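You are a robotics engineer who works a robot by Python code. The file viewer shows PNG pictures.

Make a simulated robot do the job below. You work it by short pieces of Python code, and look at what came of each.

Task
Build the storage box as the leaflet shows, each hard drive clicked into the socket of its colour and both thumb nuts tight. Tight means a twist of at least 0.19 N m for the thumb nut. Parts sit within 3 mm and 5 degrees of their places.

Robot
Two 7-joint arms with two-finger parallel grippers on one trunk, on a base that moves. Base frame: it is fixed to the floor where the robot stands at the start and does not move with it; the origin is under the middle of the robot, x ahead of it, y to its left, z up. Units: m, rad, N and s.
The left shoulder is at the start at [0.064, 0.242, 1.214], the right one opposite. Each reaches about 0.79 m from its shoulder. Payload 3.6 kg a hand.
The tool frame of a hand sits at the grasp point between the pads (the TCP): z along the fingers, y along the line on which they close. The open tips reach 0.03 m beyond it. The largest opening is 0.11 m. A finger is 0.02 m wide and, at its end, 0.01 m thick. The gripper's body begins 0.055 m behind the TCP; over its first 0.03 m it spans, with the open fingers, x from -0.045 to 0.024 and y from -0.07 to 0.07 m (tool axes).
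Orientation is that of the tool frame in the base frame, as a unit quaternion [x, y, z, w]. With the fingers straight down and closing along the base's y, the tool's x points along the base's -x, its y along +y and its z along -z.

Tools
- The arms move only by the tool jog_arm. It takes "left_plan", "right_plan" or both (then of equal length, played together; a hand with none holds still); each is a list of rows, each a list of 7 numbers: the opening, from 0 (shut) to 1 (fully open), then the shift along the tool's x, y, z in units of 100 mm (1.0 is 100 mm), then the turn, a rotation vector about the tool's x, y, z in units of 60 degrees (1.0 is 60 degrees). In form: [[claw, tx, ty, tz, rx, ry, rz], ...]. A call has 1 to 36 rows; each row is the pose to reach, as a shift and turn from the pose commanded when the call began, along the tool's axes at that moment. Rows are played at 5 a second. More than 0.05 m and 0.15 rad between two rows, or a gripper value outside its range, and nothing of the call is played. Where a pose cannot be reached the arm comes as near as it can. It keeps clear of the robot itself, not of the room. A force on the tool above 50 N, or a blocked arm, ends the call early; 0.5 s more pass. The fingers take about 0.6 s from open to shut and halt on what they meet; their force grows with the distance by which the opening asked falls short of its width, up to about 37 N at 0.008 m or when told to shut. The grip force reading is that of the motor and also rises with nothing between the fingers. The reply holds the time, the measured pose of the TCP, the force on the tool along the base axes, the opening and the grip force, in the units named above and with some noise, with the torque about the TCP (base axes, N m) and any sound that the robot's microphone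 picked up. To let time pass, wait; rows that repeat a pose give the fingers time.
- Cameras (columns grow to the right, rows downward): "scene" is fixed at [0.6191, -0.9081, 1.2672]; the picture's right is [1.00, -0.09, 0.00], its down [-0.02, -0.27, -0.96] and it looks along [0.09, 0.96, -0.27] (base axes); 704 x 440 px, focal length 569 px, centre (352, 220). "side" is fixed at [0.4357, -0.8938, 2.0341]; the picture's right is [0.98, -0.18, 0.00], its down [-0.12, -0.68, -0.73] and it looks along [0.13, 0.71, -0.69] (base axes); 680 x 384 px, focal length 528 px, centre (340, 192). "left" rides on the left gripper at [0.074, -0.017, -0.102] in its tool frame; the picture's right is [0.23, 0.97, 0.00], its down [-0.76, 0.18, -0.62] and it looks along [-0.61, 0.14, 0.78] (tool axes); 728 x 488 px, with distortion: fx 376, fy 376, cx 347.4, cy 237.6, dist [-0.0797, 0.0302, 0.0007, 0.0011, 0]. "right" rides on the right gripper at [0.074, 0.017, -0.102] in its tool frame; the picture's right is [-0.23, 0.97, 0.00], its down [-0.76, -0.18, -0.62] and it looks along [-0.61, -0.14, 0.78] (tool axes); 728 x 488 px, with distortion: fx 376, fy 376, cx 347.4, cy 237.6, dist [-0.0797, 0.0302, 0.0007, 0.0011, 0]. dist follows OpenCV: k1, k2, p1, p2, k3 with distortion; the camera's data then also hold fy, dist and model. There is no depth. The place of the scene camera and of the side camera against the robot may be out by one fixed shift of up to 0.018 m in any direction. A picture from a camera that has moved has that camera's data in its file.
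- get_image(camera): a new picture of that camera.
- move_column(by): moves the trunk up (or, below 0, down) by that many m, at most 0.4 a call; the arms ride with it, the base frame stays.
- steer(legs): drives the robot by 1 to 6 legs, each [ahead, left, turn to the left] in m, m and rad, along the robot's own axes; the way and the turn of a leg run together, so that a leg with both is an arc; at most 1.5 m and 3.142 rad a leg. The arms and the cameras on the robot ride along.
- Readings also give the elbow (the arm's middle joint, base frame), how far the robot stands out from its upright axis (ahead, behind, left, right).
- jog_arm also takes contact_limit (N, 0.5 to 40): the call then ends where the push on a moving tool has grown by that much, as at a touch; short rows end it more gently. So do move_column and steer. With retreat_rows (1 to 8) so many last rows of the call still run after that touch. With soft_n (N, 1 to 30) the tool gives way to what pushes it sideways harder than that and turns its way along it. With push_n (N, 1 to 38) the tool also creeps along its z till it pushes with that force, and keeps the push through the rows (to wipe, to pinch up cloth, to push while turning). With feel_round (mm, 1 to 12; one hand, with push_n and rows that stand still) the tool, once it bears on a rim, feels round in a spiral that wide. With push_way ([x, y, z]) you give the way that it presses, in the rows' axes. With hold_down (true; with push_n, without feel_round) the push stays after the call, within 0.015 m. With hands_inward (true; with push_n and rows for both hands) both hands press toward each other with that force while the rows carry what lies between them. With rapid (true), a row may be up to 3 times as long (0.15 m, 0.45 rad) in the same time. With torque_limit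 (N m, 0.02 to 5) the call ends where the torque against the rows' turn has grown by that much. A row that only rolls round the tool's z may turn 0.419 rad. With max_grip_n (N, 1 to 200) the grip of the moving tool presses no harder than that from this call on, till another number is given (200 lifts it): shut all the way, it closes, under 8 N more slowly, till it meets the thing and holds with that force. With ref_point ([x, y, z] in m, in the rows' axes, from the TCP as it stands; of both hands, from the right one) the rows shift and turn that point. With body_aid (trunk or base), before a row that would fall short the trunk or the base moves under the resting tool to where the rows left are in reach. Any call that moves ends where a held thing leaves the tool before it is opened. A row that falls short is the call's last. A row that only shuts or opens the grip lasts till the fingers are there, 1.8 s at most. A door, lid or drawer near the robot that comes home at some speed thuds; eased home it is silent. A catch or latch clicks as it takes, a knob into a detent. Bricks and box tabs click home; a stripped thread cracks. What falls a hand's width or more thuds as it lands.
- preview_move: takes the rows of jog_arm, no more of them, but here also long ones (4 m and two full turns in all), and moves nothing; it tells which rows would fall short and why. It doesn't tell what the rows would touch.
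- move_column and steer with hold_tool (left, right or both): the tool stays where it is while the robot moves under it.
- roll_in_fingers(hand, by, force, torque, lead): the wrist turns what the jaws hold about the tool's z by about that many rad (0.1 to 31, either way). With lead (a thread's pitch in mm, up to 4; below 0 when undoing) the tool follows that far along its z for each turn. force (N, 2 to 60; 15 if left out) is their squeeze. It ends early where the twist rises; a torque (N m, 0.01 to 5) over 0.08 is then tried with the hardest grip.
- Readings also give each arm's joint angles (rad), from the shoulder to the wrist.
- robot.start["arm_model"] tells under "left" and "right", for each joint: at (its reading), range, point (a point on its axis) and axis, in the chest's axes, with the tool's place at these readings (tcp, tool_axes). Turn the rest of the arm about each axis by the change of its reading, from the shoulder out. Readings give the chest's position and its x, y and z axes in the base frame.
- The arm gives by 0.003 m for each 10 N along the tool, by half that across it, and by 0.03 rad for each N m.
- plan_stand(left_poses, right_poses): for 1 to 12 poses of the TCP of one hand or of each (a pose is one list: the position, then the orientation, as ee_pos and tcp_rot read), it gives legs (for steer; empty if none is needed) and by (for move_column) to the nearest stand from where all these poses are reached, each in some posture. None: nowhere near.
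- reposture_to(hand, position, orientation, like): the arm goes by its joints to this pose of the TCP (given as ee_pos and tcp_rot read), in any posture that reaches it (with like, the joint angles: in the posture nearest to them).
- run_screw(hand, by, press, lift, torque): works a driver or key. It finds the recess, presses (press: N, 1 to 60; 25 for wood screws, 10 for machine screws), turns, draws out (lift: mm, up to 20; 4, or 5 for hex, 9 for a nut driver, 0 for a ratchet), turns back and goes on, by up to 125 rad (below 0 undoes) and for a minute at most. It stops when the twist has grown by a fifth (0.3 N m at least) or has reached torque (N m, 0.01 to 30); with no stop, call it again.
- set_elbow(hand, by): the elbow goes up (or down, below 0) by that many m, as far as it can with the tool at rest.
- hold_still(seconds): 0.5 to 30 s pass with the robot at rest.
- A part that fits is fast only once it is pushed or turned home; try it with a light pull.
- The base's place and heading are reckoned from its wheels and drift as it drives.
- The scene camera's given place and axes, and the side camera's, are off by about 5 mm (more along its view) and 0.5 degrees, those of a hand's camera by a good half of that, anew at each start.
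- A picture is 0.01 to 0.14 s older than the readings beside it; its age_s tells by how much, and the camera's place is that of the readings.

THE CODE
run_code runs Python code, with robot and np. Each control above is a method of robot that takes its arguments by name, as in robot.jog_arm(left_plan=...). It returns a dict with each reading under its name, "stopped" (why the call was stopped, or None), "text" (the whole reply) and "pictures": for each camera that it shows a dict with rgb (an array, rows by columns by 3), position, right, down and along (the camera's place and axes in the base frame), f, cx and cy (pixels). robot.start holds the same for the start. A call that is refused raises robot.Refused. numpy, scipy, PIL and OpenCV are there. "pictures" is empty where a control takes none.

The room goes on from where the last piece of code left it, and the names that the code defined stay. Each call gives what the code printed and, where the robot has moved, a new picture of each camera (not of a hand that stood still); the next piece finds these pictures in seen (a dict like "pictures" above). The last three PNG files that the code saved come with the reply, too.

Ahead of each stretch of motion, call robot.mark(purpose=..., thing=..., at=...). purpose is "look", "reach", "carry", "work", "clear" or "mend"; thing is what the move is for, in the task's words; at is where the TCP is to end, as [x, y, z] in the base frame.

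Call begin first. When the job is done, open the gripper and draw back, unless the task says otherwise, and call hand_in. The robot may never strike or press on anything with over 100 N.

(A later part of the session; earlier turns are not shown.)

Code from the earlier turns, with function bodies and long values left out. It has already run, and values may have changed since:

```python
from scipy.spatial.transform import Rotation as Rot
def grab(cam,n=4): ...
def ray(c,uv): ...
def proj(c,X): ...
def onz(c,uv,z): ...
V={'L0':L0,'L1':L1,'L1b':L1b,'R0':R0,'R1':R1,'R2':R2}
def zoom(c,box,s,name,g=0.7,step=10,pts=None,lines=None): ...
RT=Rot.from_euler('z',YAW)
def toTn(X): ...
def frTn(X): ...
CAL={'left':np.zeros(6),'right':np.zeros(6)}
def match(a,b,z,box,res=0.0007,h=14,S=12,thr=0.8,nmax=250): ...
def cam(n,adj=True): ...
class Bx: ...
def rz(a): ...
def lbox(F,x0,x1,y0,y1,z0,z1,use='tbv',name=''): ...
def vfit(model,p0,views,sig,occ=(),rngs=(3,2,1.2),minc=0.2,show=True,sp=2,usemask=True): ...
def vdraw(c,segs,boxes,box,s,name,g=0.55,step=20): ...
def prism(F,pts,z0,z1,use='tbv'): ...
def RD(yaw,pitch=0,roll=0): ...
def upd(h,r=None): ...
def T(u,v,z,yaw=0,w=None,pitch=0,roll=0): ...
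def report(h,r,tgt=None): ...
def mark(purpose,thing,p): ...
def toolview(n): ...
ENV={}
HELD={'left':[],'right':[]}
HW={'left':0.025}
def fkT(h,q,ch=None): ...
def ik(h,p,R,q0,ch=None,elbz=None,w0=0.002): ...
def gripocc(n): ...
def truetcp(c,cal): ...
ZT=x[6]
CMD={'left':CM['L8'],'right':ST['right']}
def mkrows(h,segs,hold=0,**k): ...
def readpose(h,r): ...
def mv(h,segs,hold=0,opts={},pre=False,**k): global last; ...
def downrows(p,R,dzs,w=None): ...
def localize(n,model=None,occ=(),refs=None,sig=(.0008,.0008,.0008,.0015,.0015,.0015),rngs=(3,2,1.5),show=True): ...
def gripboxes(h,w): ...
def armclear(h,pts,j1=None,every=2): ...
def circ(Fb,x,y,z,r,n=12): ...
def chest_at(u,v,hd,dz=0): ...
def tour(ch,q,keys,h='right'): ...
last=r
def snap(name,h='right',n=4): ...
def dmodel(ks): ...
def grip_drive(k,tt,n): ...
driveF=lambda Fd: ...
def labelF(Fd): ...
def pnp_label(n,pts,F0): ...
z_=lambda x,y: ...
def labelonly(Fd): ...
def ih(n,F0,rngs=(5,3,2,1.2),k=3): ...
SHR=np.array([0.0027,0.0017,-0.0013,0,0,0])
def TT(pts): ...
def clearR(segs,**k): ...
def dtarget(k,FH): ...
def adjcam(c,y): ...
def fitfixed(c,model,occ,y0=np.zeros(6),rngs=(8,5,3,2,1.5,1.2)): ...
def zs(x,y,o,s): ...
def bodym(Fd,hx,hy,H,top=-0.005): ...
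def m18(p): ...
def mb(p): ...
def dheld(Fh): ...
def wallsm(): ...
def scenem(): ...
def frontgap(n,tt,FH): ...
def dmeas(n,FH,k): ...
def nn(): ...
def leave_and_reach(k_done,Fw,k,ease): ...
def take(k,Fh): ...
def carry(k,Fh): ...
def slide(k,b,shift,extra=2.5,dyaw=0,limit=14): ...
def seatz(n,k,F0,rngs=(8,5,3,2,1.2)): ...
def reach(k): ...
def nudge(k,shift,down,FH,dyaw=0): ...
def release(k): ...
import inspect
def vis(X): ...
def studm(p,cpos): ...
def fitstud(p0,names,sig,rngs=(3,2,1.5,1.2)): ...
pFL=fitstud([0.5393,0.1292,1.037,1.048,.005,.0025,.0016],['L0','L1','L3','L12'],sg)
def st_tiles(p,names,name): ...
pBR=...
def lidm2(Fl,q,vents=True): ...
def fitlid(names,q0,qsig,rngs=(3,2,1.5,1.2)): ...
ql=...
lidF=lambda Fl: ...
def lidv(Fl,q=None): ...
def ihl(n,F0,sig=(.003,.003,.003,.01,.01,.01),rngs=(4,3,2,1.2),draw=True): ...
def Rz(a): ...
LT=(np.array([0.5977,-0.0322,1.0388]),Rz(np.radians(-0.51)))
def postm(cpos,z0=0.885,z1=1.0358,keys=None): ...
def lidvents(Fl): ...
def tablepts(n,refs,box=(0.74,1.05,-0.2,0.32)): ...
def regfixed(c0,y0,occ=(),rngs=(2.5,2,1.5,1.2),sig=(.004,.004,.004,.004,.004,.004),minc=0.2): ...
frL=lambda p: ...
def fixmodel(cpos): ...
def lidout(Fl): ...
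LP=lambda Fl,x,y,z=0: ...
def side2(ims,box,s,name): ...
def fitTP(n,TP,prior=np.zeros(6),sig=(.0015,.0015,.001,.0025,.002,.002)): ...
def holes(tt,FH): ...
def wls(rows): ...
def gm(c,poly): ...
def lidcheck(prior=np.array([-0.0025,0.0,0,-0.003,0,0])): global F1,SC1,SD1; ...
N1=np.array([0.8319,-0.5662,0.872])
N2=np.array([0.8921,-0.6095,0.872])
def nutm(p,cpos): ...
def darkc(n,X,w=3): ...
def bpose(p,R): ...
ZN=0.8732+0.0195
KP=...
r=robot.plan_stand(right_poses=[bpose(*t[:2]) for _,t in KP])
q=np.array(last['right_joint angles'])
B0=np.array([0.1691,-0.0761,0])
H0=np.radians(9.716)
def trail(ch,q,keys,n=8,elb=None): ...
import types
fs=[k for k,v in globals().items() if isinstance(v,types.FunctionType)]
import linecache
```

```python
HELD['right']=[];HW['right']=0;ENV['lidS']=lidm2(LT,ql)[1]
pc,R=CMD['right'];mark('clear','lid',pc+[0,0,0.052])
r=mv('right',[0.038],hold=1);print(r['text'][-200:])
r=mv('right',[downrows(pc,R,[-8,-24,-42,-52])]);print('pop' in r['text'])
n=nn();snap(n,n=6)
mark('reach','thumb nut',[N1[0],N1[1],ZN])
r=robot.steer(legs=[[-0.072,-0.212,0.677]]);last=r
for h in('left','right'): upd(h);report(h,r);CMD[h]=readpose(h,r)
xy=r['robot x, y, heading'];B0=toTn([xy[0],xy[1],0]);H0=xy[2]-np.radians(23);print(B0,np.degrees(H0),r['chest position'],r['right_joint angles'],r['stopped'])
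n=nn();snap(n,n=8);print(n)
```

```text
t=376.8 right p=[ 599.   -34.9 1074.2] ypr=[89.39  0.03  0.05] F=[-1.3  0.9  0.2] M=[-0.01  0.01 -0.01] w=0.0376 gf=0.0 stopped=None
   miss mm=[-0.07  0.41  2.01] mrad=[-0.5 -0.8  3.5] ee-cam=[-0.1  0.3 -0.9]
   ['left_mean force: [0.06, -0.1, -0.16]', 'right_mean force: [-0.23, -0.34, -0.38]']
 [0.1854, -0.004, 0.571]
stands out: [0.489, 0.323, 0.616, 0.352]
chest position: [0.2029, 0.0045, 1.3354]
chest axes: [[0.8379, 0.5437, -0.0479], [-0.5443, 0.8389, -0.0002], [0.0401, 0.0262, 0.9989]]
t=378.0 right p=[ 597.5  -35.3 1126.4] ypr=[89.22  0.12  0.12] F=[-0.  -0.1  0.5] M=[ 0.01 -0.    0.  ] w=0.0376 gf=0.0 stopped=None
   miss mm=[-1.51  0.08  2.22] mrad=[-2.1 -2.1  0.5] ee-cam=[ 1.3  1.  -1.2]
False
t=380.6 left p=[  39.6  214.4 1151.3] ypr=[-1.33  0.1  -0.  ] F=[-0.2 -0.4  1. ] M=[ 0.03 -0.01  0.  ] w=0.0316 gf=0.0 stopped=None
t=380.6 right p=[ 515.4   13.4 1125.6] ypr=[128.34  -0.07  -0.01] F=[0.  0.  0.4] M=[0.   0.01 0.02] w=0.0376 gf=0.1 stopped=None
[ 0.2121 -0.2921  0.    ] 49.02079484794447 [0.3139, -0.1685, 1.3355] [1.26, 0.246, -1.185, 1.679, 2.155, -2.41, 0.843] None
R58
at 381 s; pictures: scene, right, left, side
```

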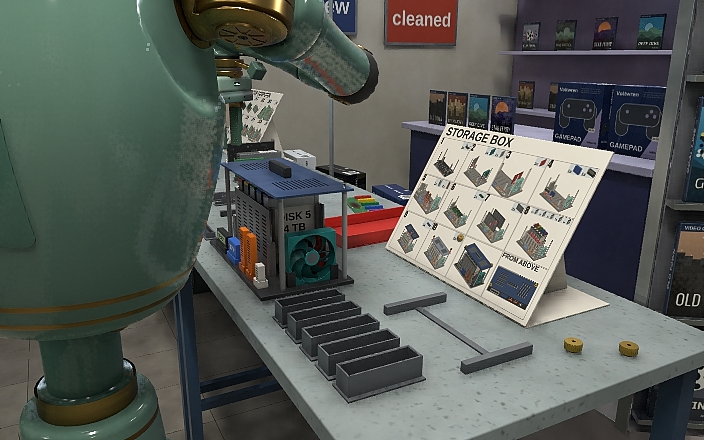

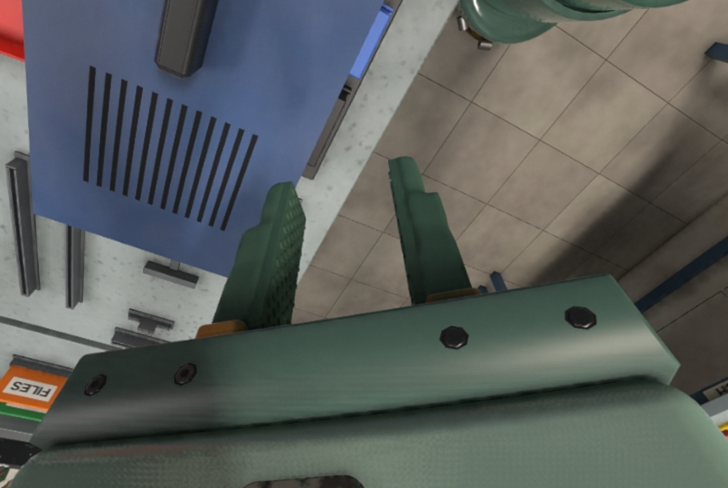

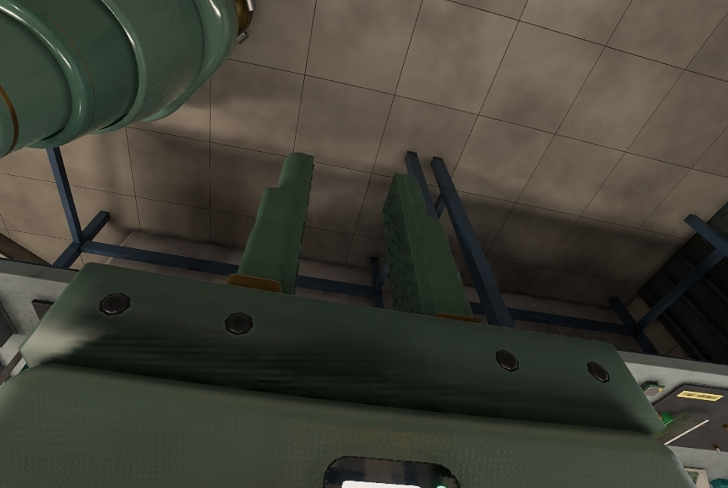

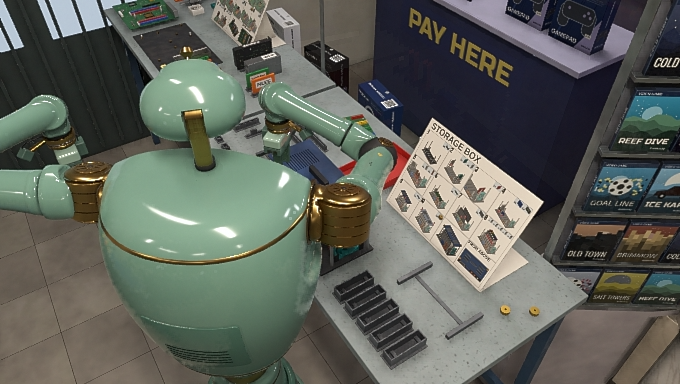

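```python
def lidfull(Fl):
    hx,hy,th,ga,gb_,gh,h1x,h1y,h2x,h2y,hr,vp,vw,v0,v1=ql;o,R=Fl;P=lambda x,y:o+R@np.array([x,y,0]);S=[]
    for s in(-1,1):
        ys=np.linspace(-hy,hy,13);S+=[(P(s*hx,a),P(s*hx,b)) for a,b in zip(ys[:-1],ys[1:])]
        xs=np.linspace(-hx,hx,6);S+=[(P(a,s*hy),P(b,s*hy)) for a,b in zip(xs[:-1],xs[1:])]
    ne=len(S)
    for s in(-1,1):
        for i in range(12):
            x=(i-5.5)*vp;S+=prism(Fl,[(x-vw,s*v0),(x-vw,s*v1),(x+vw,s*v1),(x+vw,s*v0)],0,0,'t')
    return S,[lbox(Fl,-ga-.002,ga+.002,-gb_-.002,gb_+.002,0,gh+.001,name='held')]
c=cam('R58',False)
for uv,(x,y) in [((93,67),(0.0412,0.0648)),((86,181),(0.0412,0.1344)),((255,135.5),(-0.0412,0.0648)),((223.5,229),(-0.0412,0.1344)),((33.5,213),(0.0718,0.1744))]:
    print(np.round((LP(LT,x,y)-onz(c,uv,1.0388))*1e3,1))
```

```text
[-4.1 -0.5  0. ]
[-4.5 -0.3  0. ]
[-4.3 -1.6  0. ]
[-4.  -0.2  0. ]
[-4.4  0.4  0. ]
at 381 s; pictures: none, as the robot has not moved
```

```python
SHR=np.r_[SHR[:3]+[-0.0042,-0.0005,0],0,0,0];V['R58']['shift']=SHR.copy();print(SHR)
tt=localize('R58',lidfull(LT),[],refs=[],sig=(.002,.002,.002,.003,.003,.006),rngs=(3,2,1.5,1.2))
t0=truetcp(cam('R58',False),CAL['right']);print((tt[0]-t0[0])*1e3,(tt[1]*t0[1].inv()).as_rotvec()*1e3)
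for a in ['L0','L1','L2','L3','L4','L7','R47','R41']:
    ms=match(a,'R58',ZT,(0.45,1.0,-0.05,0.56),res=0.0007,h=12,S=12,thr=0.7,nmax=200)
    if len(ms)>2:
        ca=cam(a);cb=cam('R58');D=np.array([onz(ca,m[2],ZT)-onz(cb,m[3],ZT) for m in ms])[:,:2]*1e3;X=np.array([onz(ca,m[2],ZT) for m in ms])
        print(a,len(ms),np.median(D,0).round(2),D.std(0).round(2),X[:,:2].mean(0).round(2))
vdraw(cam('R58'),lidfull(LT)[0],gripocc('R58'),(0,0,440,330),3,'a.png',g=0.7)
YN=75
gN=np.array([N1[0],N1[1],ZN])-SHR[:3]
pc,R=CMD['right']
sN=[[T(0.60,-0.14,1.125,115,.04),T(0.72,-0.38,1.10,92,.04),T(gN[0]-0.02,gN[1]+0.012,1.01,YN+3,.044),T(gN[0],gN[1],0.955,YN,.044),T(gN[0],gN[1],gN[2]+0.018,YN,.044)]]
ENV['lidrails']=[Bx(np.array([0.7155,-0.442,0.867]),[.06,.13,.009],np.eye(3),'','')]
clearR(sN,top=6);rows,pts=mkrows('right',sN,vmax=0.04);armclear('right',TT(pts));mv('right',sN,pre=True,vmax=0.04)
print(ENV['leaflet'][0].R)
```

```text
[-0.0015  0.0012 -0.0013  0.      0.      0.    ]
R58 adj [ 0.95 -0.59  0.09  1.17 -0.27 -8.6 ] matches [] edges (836, np.float64(0.29))
  true tcp [ 513.29   13.77 1123.76] [128.71   0.07   0.29] true-cmd [-2.54  0.77 -1.48] [ 1.3 -5.5  6.6]
[-0.6046 -0.8551 -0.526 ] [ 1.3183 -5.5421  6.5598]
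L0 8 [ 2.04 -0.5 ] [4.13 2.82] [0.59 0.23]
L1 10 [ 3.62 -1.04] [0.54 1.7 ] [0.66 0.41]
L3 7 [ 1.65 -0.71] [2.35 1.42] [0.52 0.11]
L4 5 [ 3.66 -0.85] [0.75 3.59] [0.65 0.36]
L7 32 [ 3.56 -1.05] [2.23 1.69] [0.67 0.44]
R47 20 [ 1.81 -0.67] [1.52 2.11] [0.71 0.37]
R41 10 [ 2.64 -1.17] [0.4  1.76] [0.7  0.36]
clearance: [(('tip', 'table'), np.float64(21.3), 30), (('tip', 'lidrails'), np.float64(23.8), 30), (('sidebox', 'leaflet'), np.float64(39.1), 30)]
arm clearance 78 ('leaflet', 21) end q [ 0.8   1.63 -1.7   1.39  2.08 -0.76 -0.65] elbow [ 0.658 -0.623  1.324]
22 every row is in reach
[[ 0.866  0.     0.5  ]
 [ 0.     1.     0.   ]
 [-0.5    0.     0.866]]
at 381 s; pictures: scene, side, a.png
```

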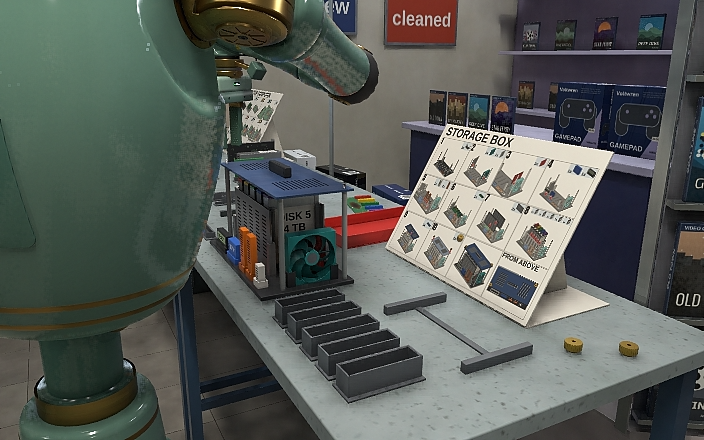

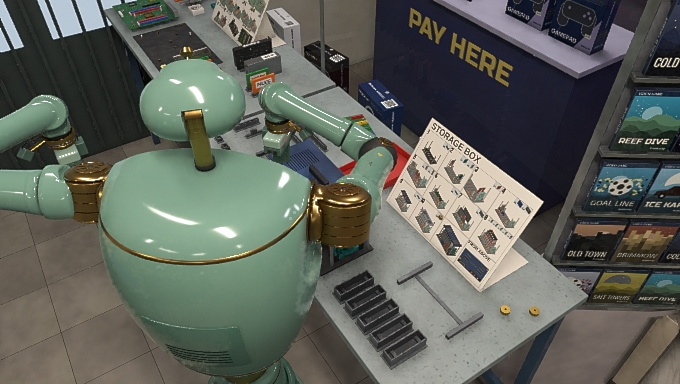

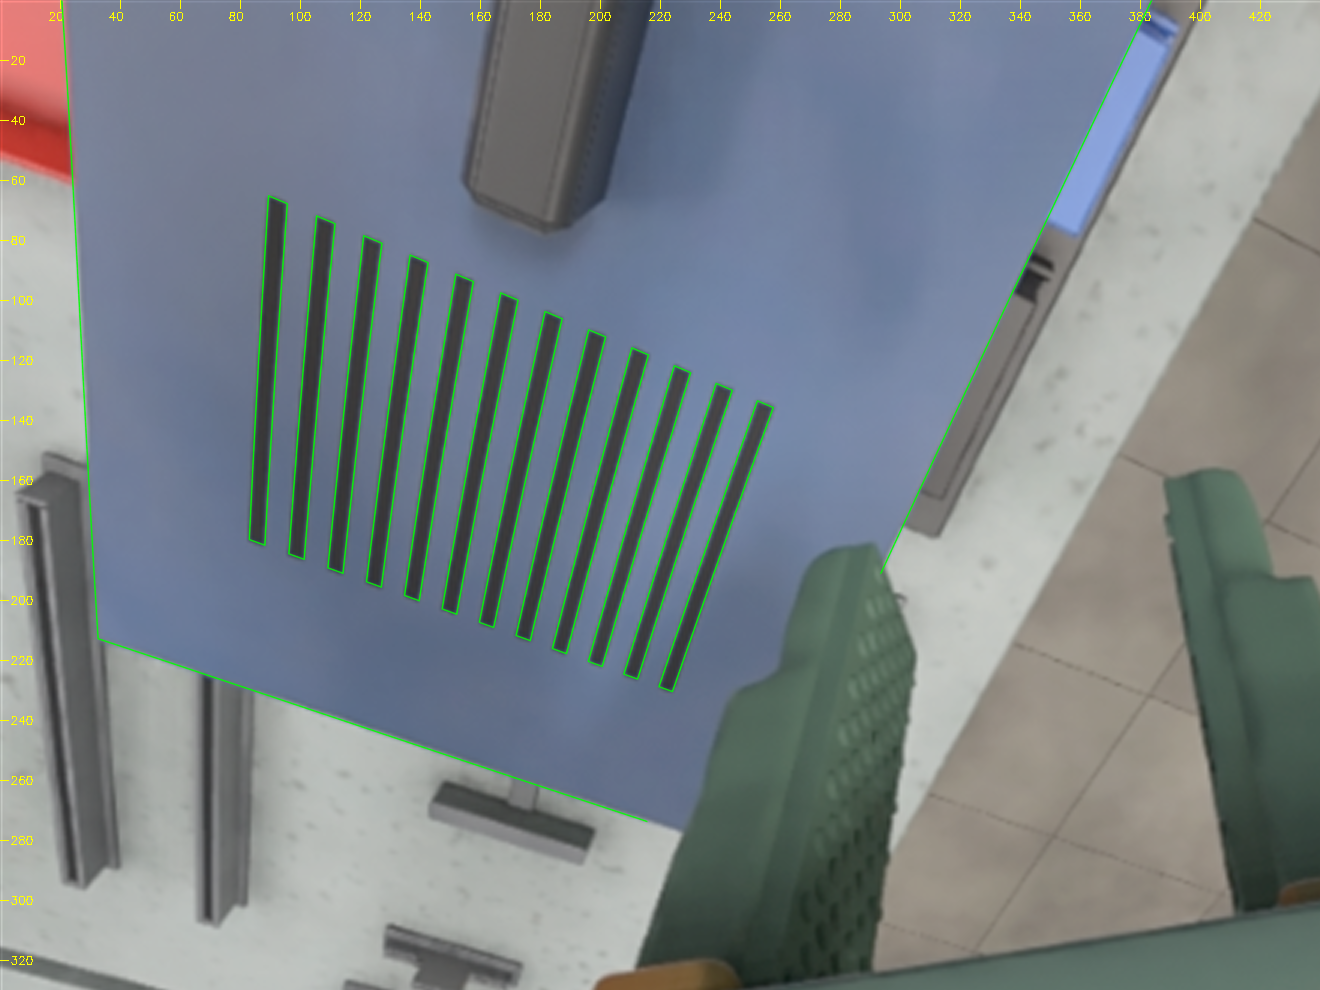

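```python
r=mv('right',sN,vmax=0.04,hold=1);print(r['right_joint angles'],toTn(r['right_elbow']))
n=nn();snap(n,n=8);print(n)
zoom(V[n],(230,100,470,280),5,'a.png',g=0.7)
```

```text
t=385.4 right p=[ 835.9 -567.5  913.8] ypr=[74.97  0.05 -0.13] F=[ 0.6  0.2 -0.6] M=[-0.04  0.01  0.01] w=0.0437 gf=0.0 stopped=None
   miss mm=[1.27 0.44 1.8 ] mrad=[-0.2  2.5 -0.4] ee-cam=[-0.6 -0.  -0.2]
[0.695, 1.634, -1.604, 1.388, 2.101, -0.763, -0.668] [ 0.6579 -0.6234  1.3252]
R59
at 385 s; pictures: scene, right, side, a.png
```

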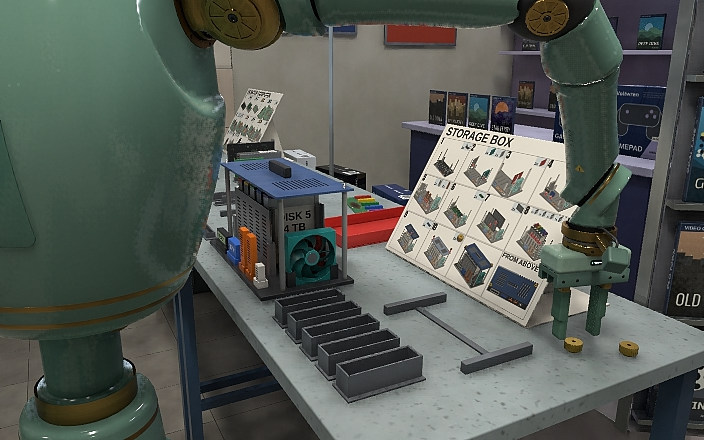

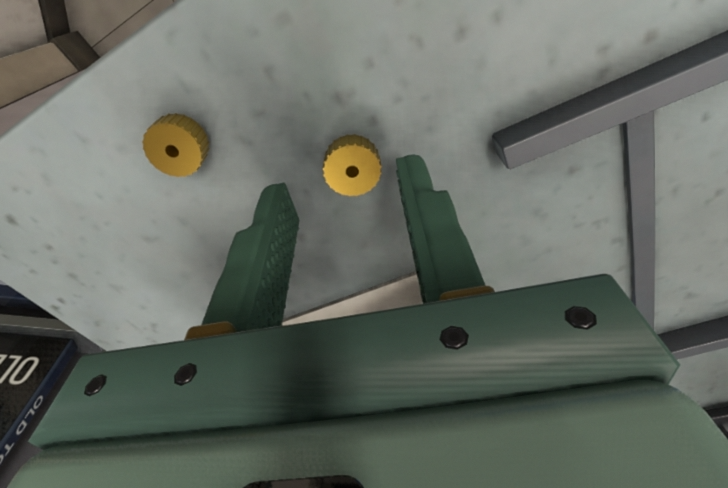

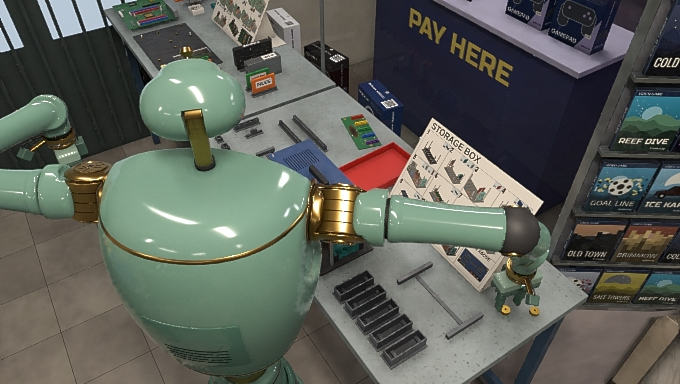

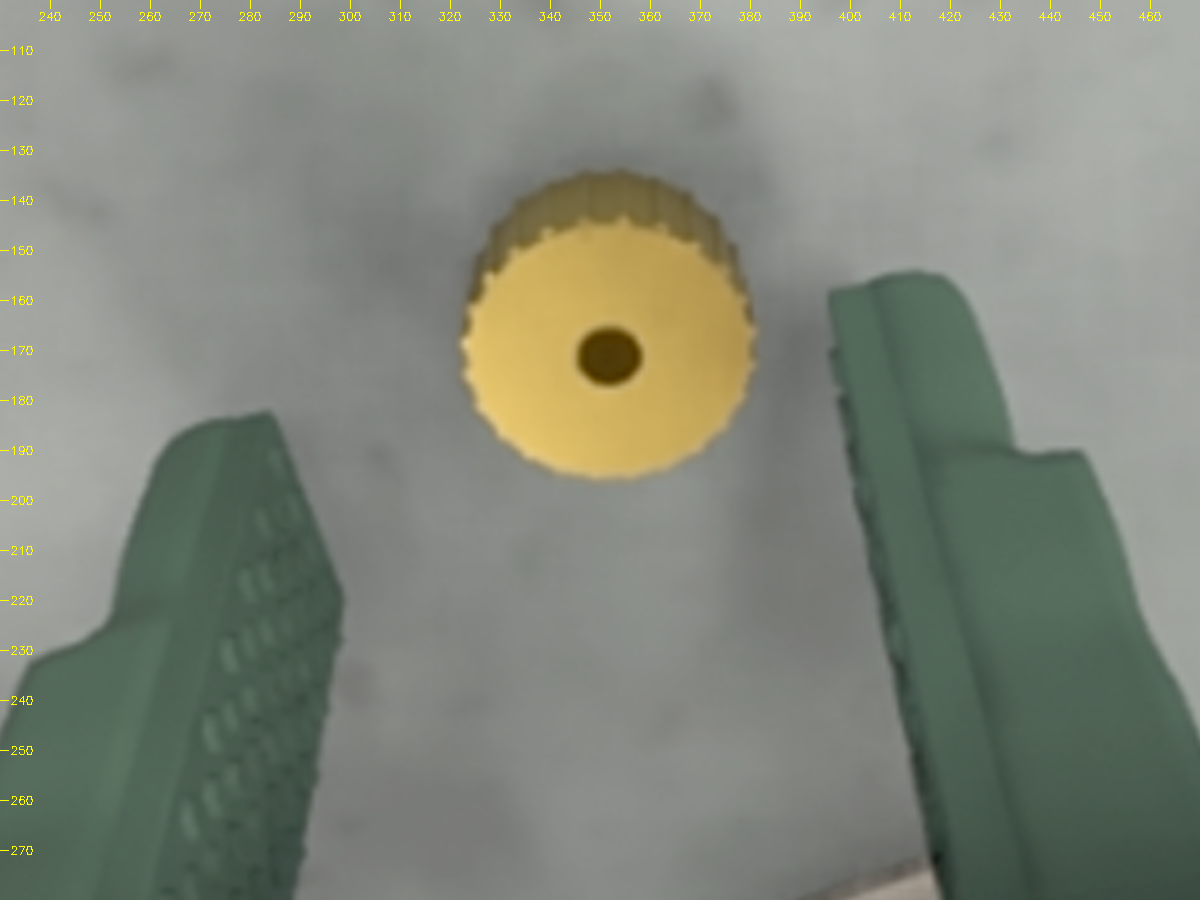

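```python
def holec(c,uv,w=10):
    im=c['rgb'].astype(float)[...,:2].sum(2);p=np.round(uv).astype(int);sub=im[p[1]-w:p[1]+w+1,p[0]-w:p[0]+w+1]
    hi=np.percentile(sub,75);lo=np.percentile(sub,5);wt=np.clip((hi-0.3*(hi-lo)-sub)/(0.4*(hi-lo)),0,1);yy,xx=np.mgrid[-w:w+1,-w:w+1];wt*=(xx**2+yy**2<=w*w)
    return p+np.array([(wt*xx).sum(),(wt*yy).sum()])/wt.sum(),wt.sum()
c=toolview('R59');u1,a1=holec(c,(352,171));u2,a2=holec(c,(172,151));print(u1,a1,u2,a2,np.linalg.norm(N1-N2))
for z in(0.038,0.039,0.040,0.041):
    A_,B_=onz(c,u1,z),onz(c,u2,z);print(z,A_*1e3,B_*1e3,np.linalg.norm(A_-B_)*1e3)
w=V['R59']['width'];print(w)
for uv in [(284.3,182.5),(298.5,220)]:
    o,d=ray(c,uv);t=(-w/2-0.00067-o[1])/d[1];print(np.round((o+t*d)*1e3,2), np.round(onz(c,uv,0.032)*1e3,2))
cw=cam('R59',False);print(onz(cw,u1,0.8732)-N1,onz(cw,u2,0.8732)-N2)
def nutF(p):
    Fb=(np.array([p[0],p[1],p[2]]),np.eye(3));return circ(Fb,0,0,0,p[3],20)+circ(Fb,0,0,0,p[4],8),[]
p=vfit(nutF,np.r_[onz(c,u1,0.0395),0.0118,0.0027],{'n':dict(c,extra=[])},[.001,.001,0,.001,.001],rngs=(2,1.5),usemask=False)
vdraw(c,nutF(p)[0],[],(270,130,400,230),9,'a.png',g=0.7)
```

```text
[351.8475 171.2121] 120.62595419847327 [171.5031 150.6959] 125.04797979797979 0.0746695144354023
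0.038 [ 4.2191  3.9085 38.    ] [ 30.9055 -65.1623  38.    ] 74.04684293081189
0.039 [ 3.6888  3.8008 39.    ] [ 30.5668 -65.7658  39.    ] 74.57838959850437
0.04 [ 3.1585  3.6932 40.    ] [ 30.228  -66.3692  40.    ] 75.10993626619683
0.041 [ 2.6281  3.5855 41.    ] [ 29.8893 -66.9727  41.    ] 75.6414829338893
0.0437
[ 10.12 -22.52  29.5 ] [  8.82 -23.31  32.  ]
[ -8.55 -22.52  29.09] [-10.49 -23.44  32.  ]
[-0.0034 -0.002   0.0001] [-0.0037 -0.0025 -0.0001]
fit [ 3.43  3.7  39.5  12.05  2.68] 
  sd [0.03 0.03 0.   0.03 0.05] n 96 mad px 0.24
at 385 s; pictures: a.png
```

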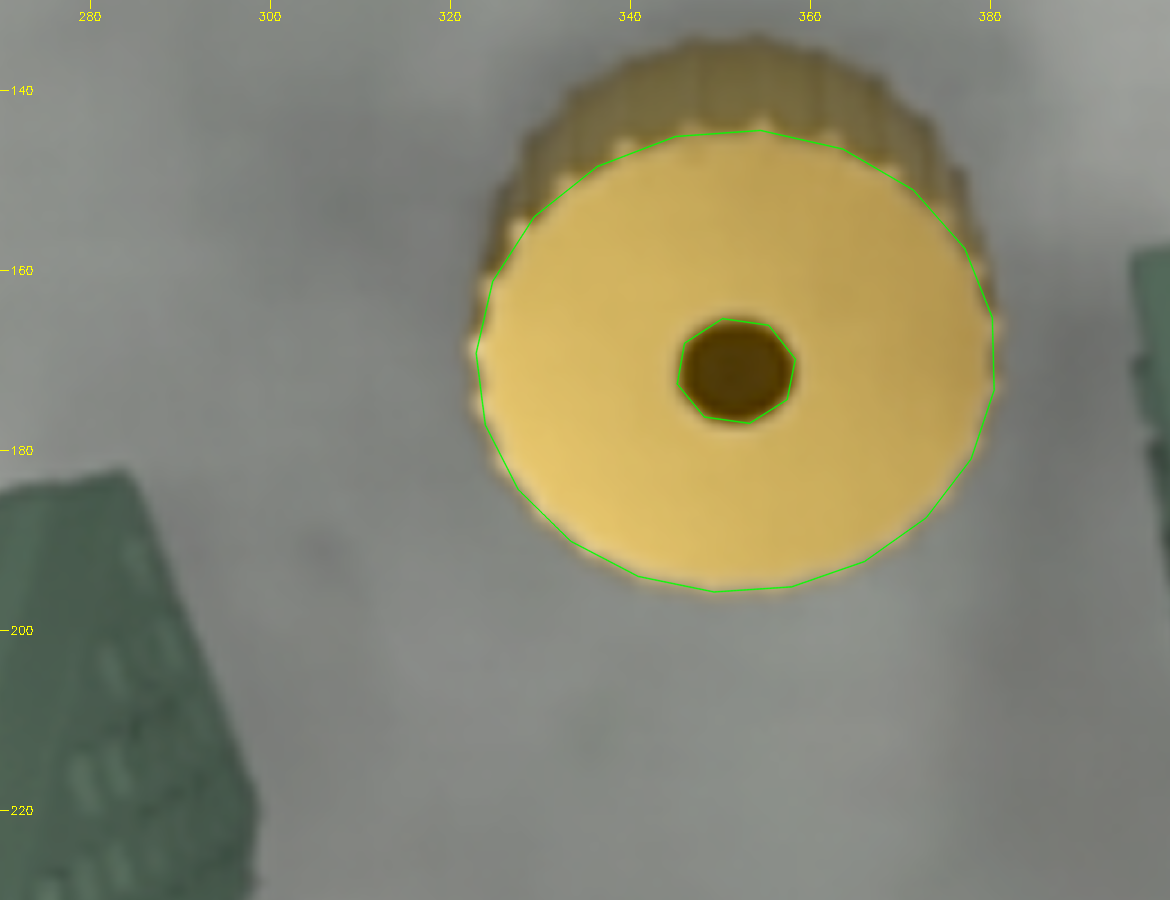

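```python
def nutin(n,X0,freez=True,draw=False):
    if n not in V: snap(n,n=6)
    c=dict(toolview(n),extra=[]);u,a=holec(c,proj(c,np.array(X0)),w=12);u,a=holec(c,u,w=10);X=onz(c,u,X0[2])
    oc=[b for b in gripboxes('right',V[n]['width']) if b.name in('tip','finger')]
    p=vfit(nutF,np.r_[X,0.0120,0.00268],{'n':c},[.001,.001,.003 if freez else 0,0,0],occ=oc,rngs=(3,2,1.5),usemask=False,show=False)
    print(n,'nut top in hand',np.round(p[:3]*1e3,2),'by hole at given z',np.round(X*1e3,2))
    if draw: vdraw(c,nutF(p)[0],[],(250,130,440,270),7,'a.png',g=0.7)
    return p[:3]
Xn=nutin('R59',[0.0036,0.0038,0.0392]);Xn=np.array([0.0036,0.0038,0.0392])
def nutdown(Xn,zt=0.0203):
    pc,R=CMD['right'];d=R.apply([Xn[0],Xn[1]+0.00067,0]);dz=Xn[2]-zt
    rows=[(pc+d*0.7+[0,0,-0.2*dz],R,0.042),(pc+d+[0,0,-0.5*dz],R,0.040),(pc+d+[0,0,-0.8*dz],R,0.037),(pc+d+[0,0,-dz],R,0.035)]
    r=mv('right',[(rows,dict(raw=True))],hold=1,opts=dict(contact_limit=4));return nutin(nn(),[0,-0.00067,zt],draw=True)
Xn=nutdown(Xn)
```

```text
R59 nut top in hand [ 3.74  3.77 38.92] by hole at given z [ 3.58  3.78 39.2 ]
t=387.1 right p=[ 829.7 -568.4  892.8] ypr=[75.08  0.03 -0.14] F=[-0.9  0.4 -0.1] M=[ 0.03  0.02 -0.03] w=0.0346 gf=0.1 stopped=None
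   miss mm=[ 0.33  1.85 -0.28] mrad=[0.2 2.4 1.3] ee-cam=[-0.7 -2.3 -0.6]
R60 nut top in hand [ 0.34 -1.39 19.41] by hole at given z [-0.15 -1.5  20.3 ]
at 387 s; pictures: scene, right, side, a.png
```

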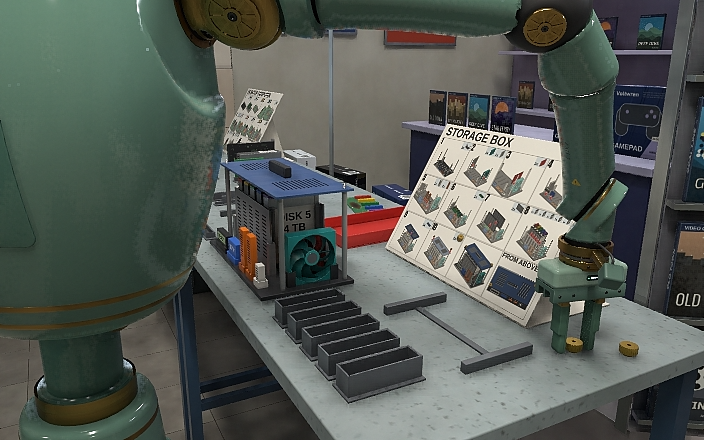

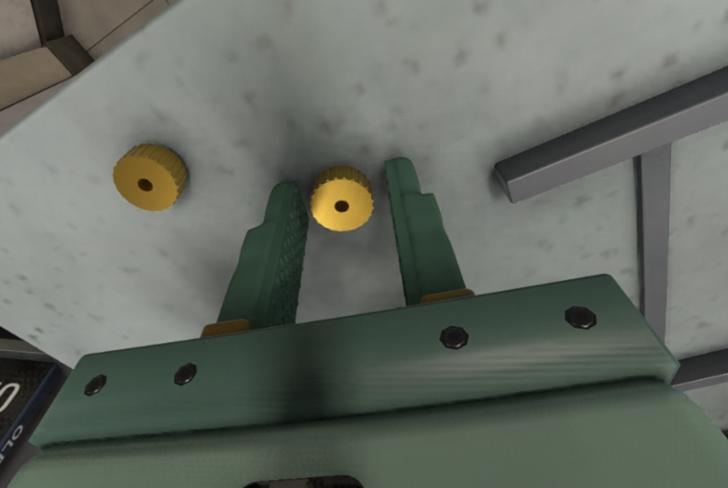

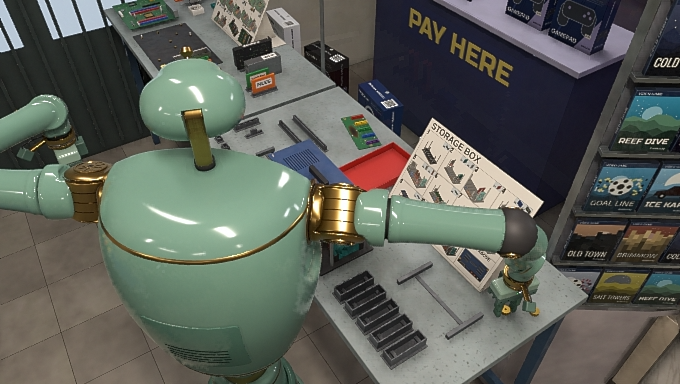

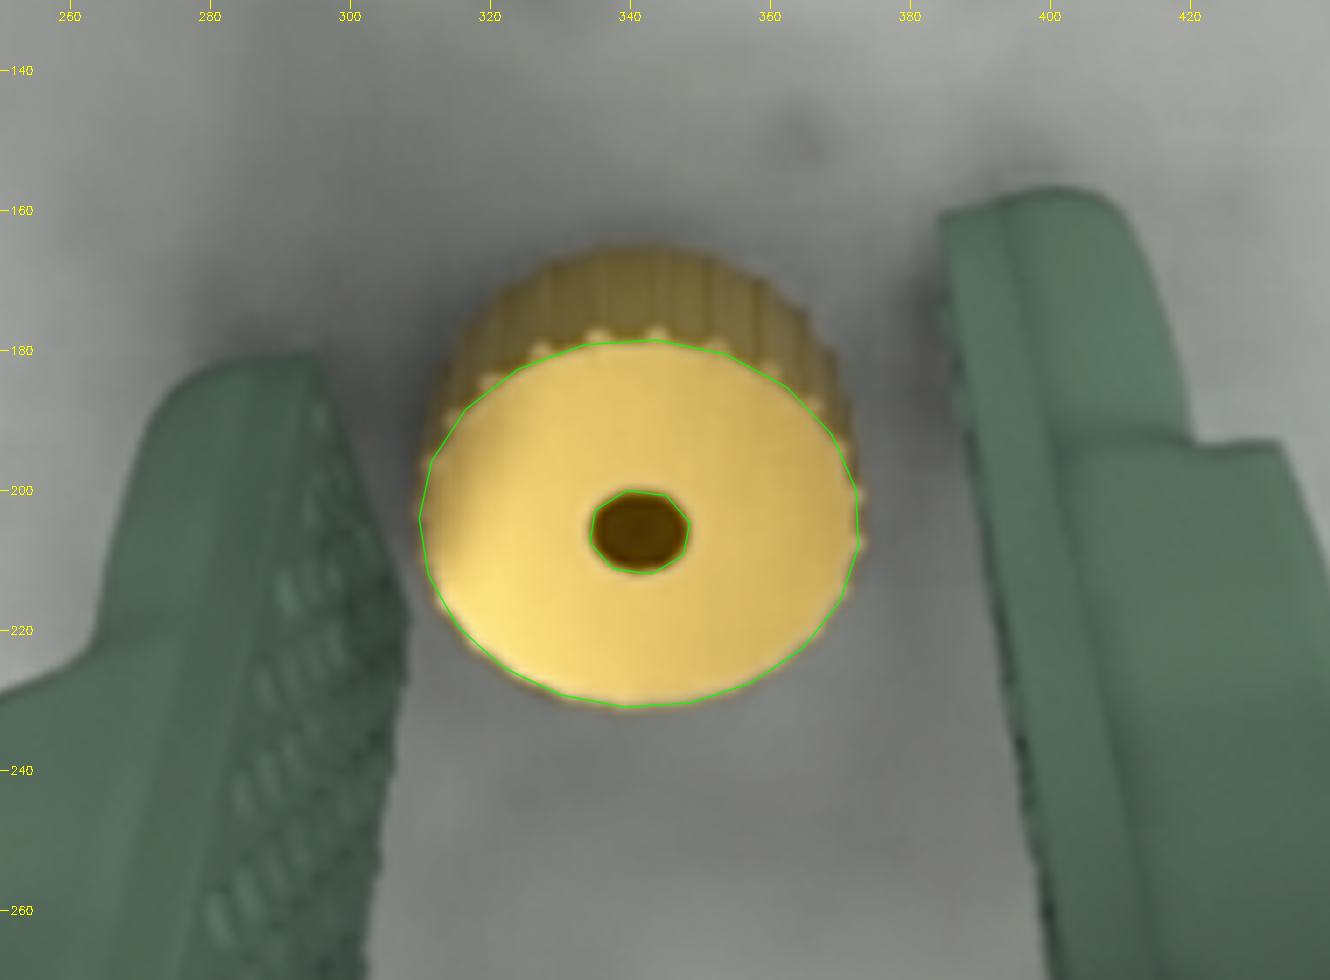

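```python
r=mv('right',[0.0],hold=1);X0=nutin(nn(),[0.0003,-0.0007,0.0194])
OFFB=np.array([0.0001,0.0026,0.0]);SB=np.r_[pBR[:2],1.0478];SFLt=np.r_[pFL[:2],1.0478]
mark('carry','thumb nut',SB+[0,0,0.030]-OFFB)
r=mv('right',[downrows(*CMD['right'],[-3,-9,-18])],hold=0,opts=dict(contact_limit=12));Xn=nutin(nn(),X0,draw=True)
HELD['right']=[Bx(Xn+[0,0,0.0075],[.012,.012,.0075],np.eye(3),'','held')];HW['right']=0.024
pc,R=CMD['right'];hov=SB-OFFB-RD(YN).apply([Xn[0],Xn[1],0])+[0,0,0.022+Xn[2]+0.015]
sB=[[(pc+[-0.006,0,0.05],R,None),T(0.785,-0.53,1.05,YN),T(0.715,-0.37,1.125,YN),(hov+[0.008,-0.025,0.018],RD(YN),None),(hov,RD(YN),None)]]
clearR(sB,top=5);rows,pts=mkrows('right',sB,vmax=0.035);armclear('right',TT(pts));mv('right',sB,pre=True,vmax=0.035)
```

```text
t=387.9 right p=[ 829.9 -568.1  892.4] ypr=[75.08  0.02 -0.15] F=[ 0.4 -0.2 -0.2] M=[ 0.04  0.01 -0.02] w=0.0235 gf=37.0 stopped=None
   miss mm=[ 0.51  2.11 -0.67] mrad=[0.4 2.6 1.4] ee-cam=[-0.8 -2.3 -0.5]
   ['left_mean force: [-0.02, 0.03, 0.29]', 'right_mean force: [-0.09, 0.01, 0.07]']
R61 nut top in hand [ 0.51 -0.31 18.85] by hole at given z [ 0.23 -0.33 19.4 ]
t=389.1 right p=[ 829.2 -569.5  911.4] ypr=[75.06  0.1  -0.2 ] F=[-0.3  0.5  0. ] M=[ 0.04 -0.02  0.  ] w=0.0235 gf=37.3 stopped=None
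   miss mm=[-0.22  0.73  0.32] mrad=[-0.7  3.8  1. ] ee-cam=[1.4 0.  1.3]
R62 nut top in hand [ 0.26 -0.31 19.2 ] by hole at given z [ 0.6  -0.21 18.85]
clearance: [(('held', 'posts'), np.float64(19.4), 22), (('held', 'table'), np.float64(20.5), 0), (('tip', 'table'), np.float64(23.7), 0), (('tip', 'posts'), np.float64(24.0), 22), (('tip', 'lidrails'), np.float64(28.2), 0)]
arm clearance 88 ('leaflet', 0) end q [ 0.92  1.02 -0.9   2.18  2.14 -2.27  1.38] elbow [ 0.71  -0.473  1.233]
18 every row is in reach
at 389 s; pictures: scene, right, side, a.png
```

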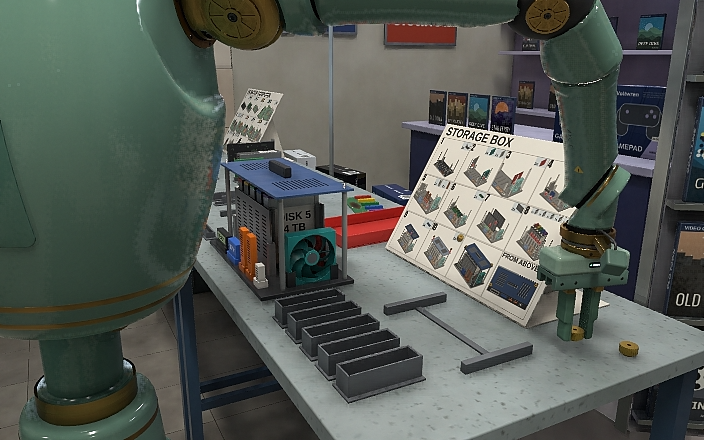

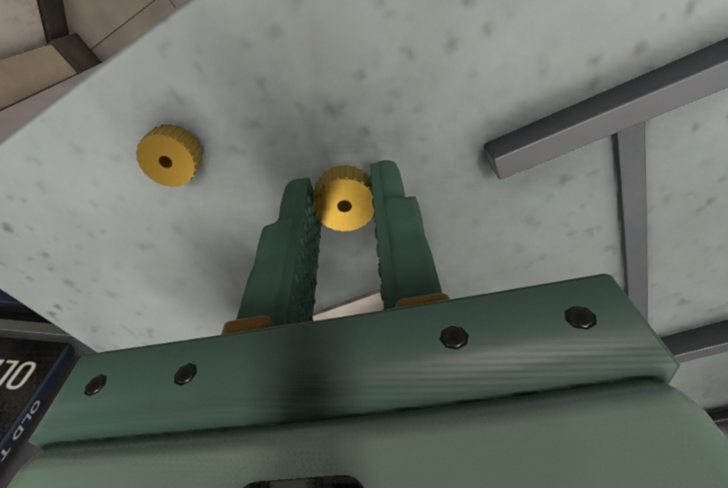

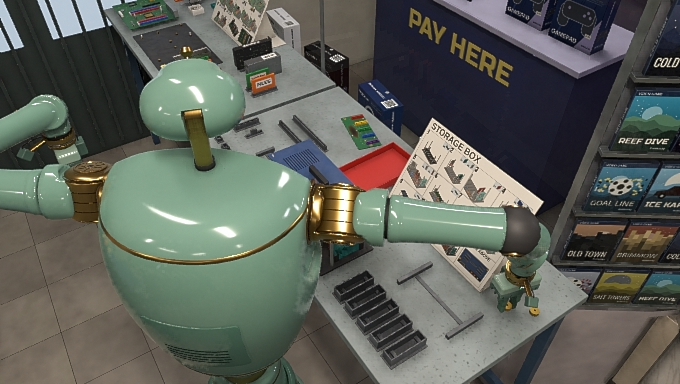

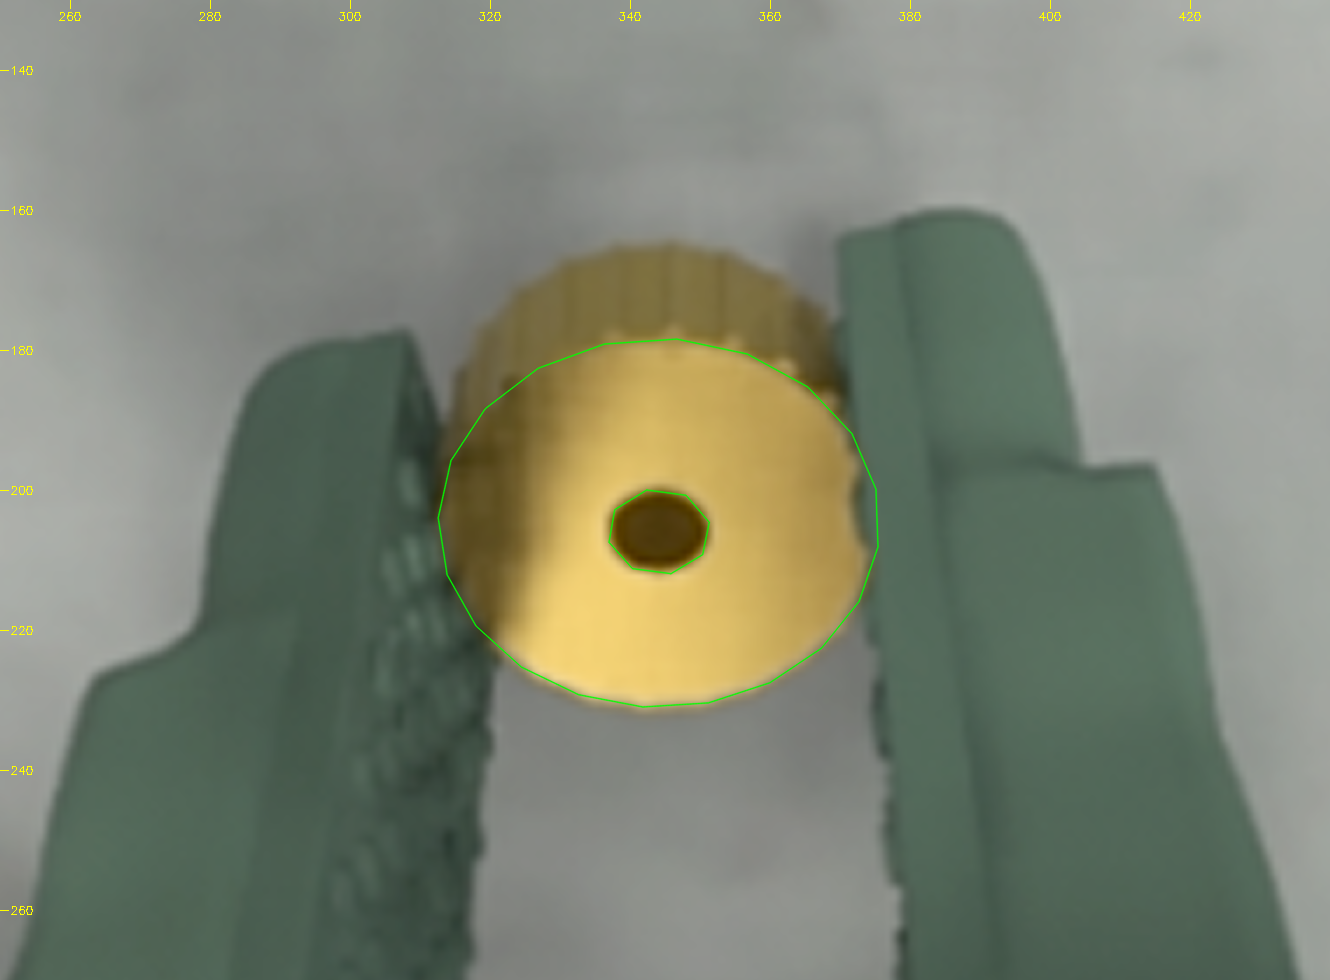

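```python
r=mv('right',sB,vmax=0.035,hold=2);print(r['right_joint angles'],[k for k in r if 'allow' in k],[r[k] for k in r if 'allow' in k])
n=nn();snap(n,n=8);Xn=nutin(n,Xn);zoom(V[n],(260,70,560,300),4.5,'a.png',g=0.7)
SC3=grab('scene',12);zoom(SC3,(320,150,370,200),16,'b.png',step=5)
```

```text
t=393.3 right p=[ 656.3 -195.1 1103.7] ypr=[75.06  0.01 -0.08] F=[-0.  -0.5  0.3] M=[-0.01  0.04  0.01] w=0.0235 gf=37.0 stopped=None
   miss mm=[ 0.08  1.48 -0.33] mrad=[0.2 1.4 1.1] ee-cam=[-0.  -2.3  1. ]
   ['left_mean force: [-0.05, -0.51, -0.07]', 'right_mean force: [0.16, 0.14, -0.47]']
[0.874, 1.007, -0.833, 2.18, 2.164, -2.328, 1.401] ["right joints allow a turn about the tool's z of"] [[1.745, -4.712]]
R63 nut top in hand [-0.21 -0.42 20.03] by hole at given z [ 1.  -0.6 19.2]
at 393 s; pictures: scene, right, side, a.png, b.png
```

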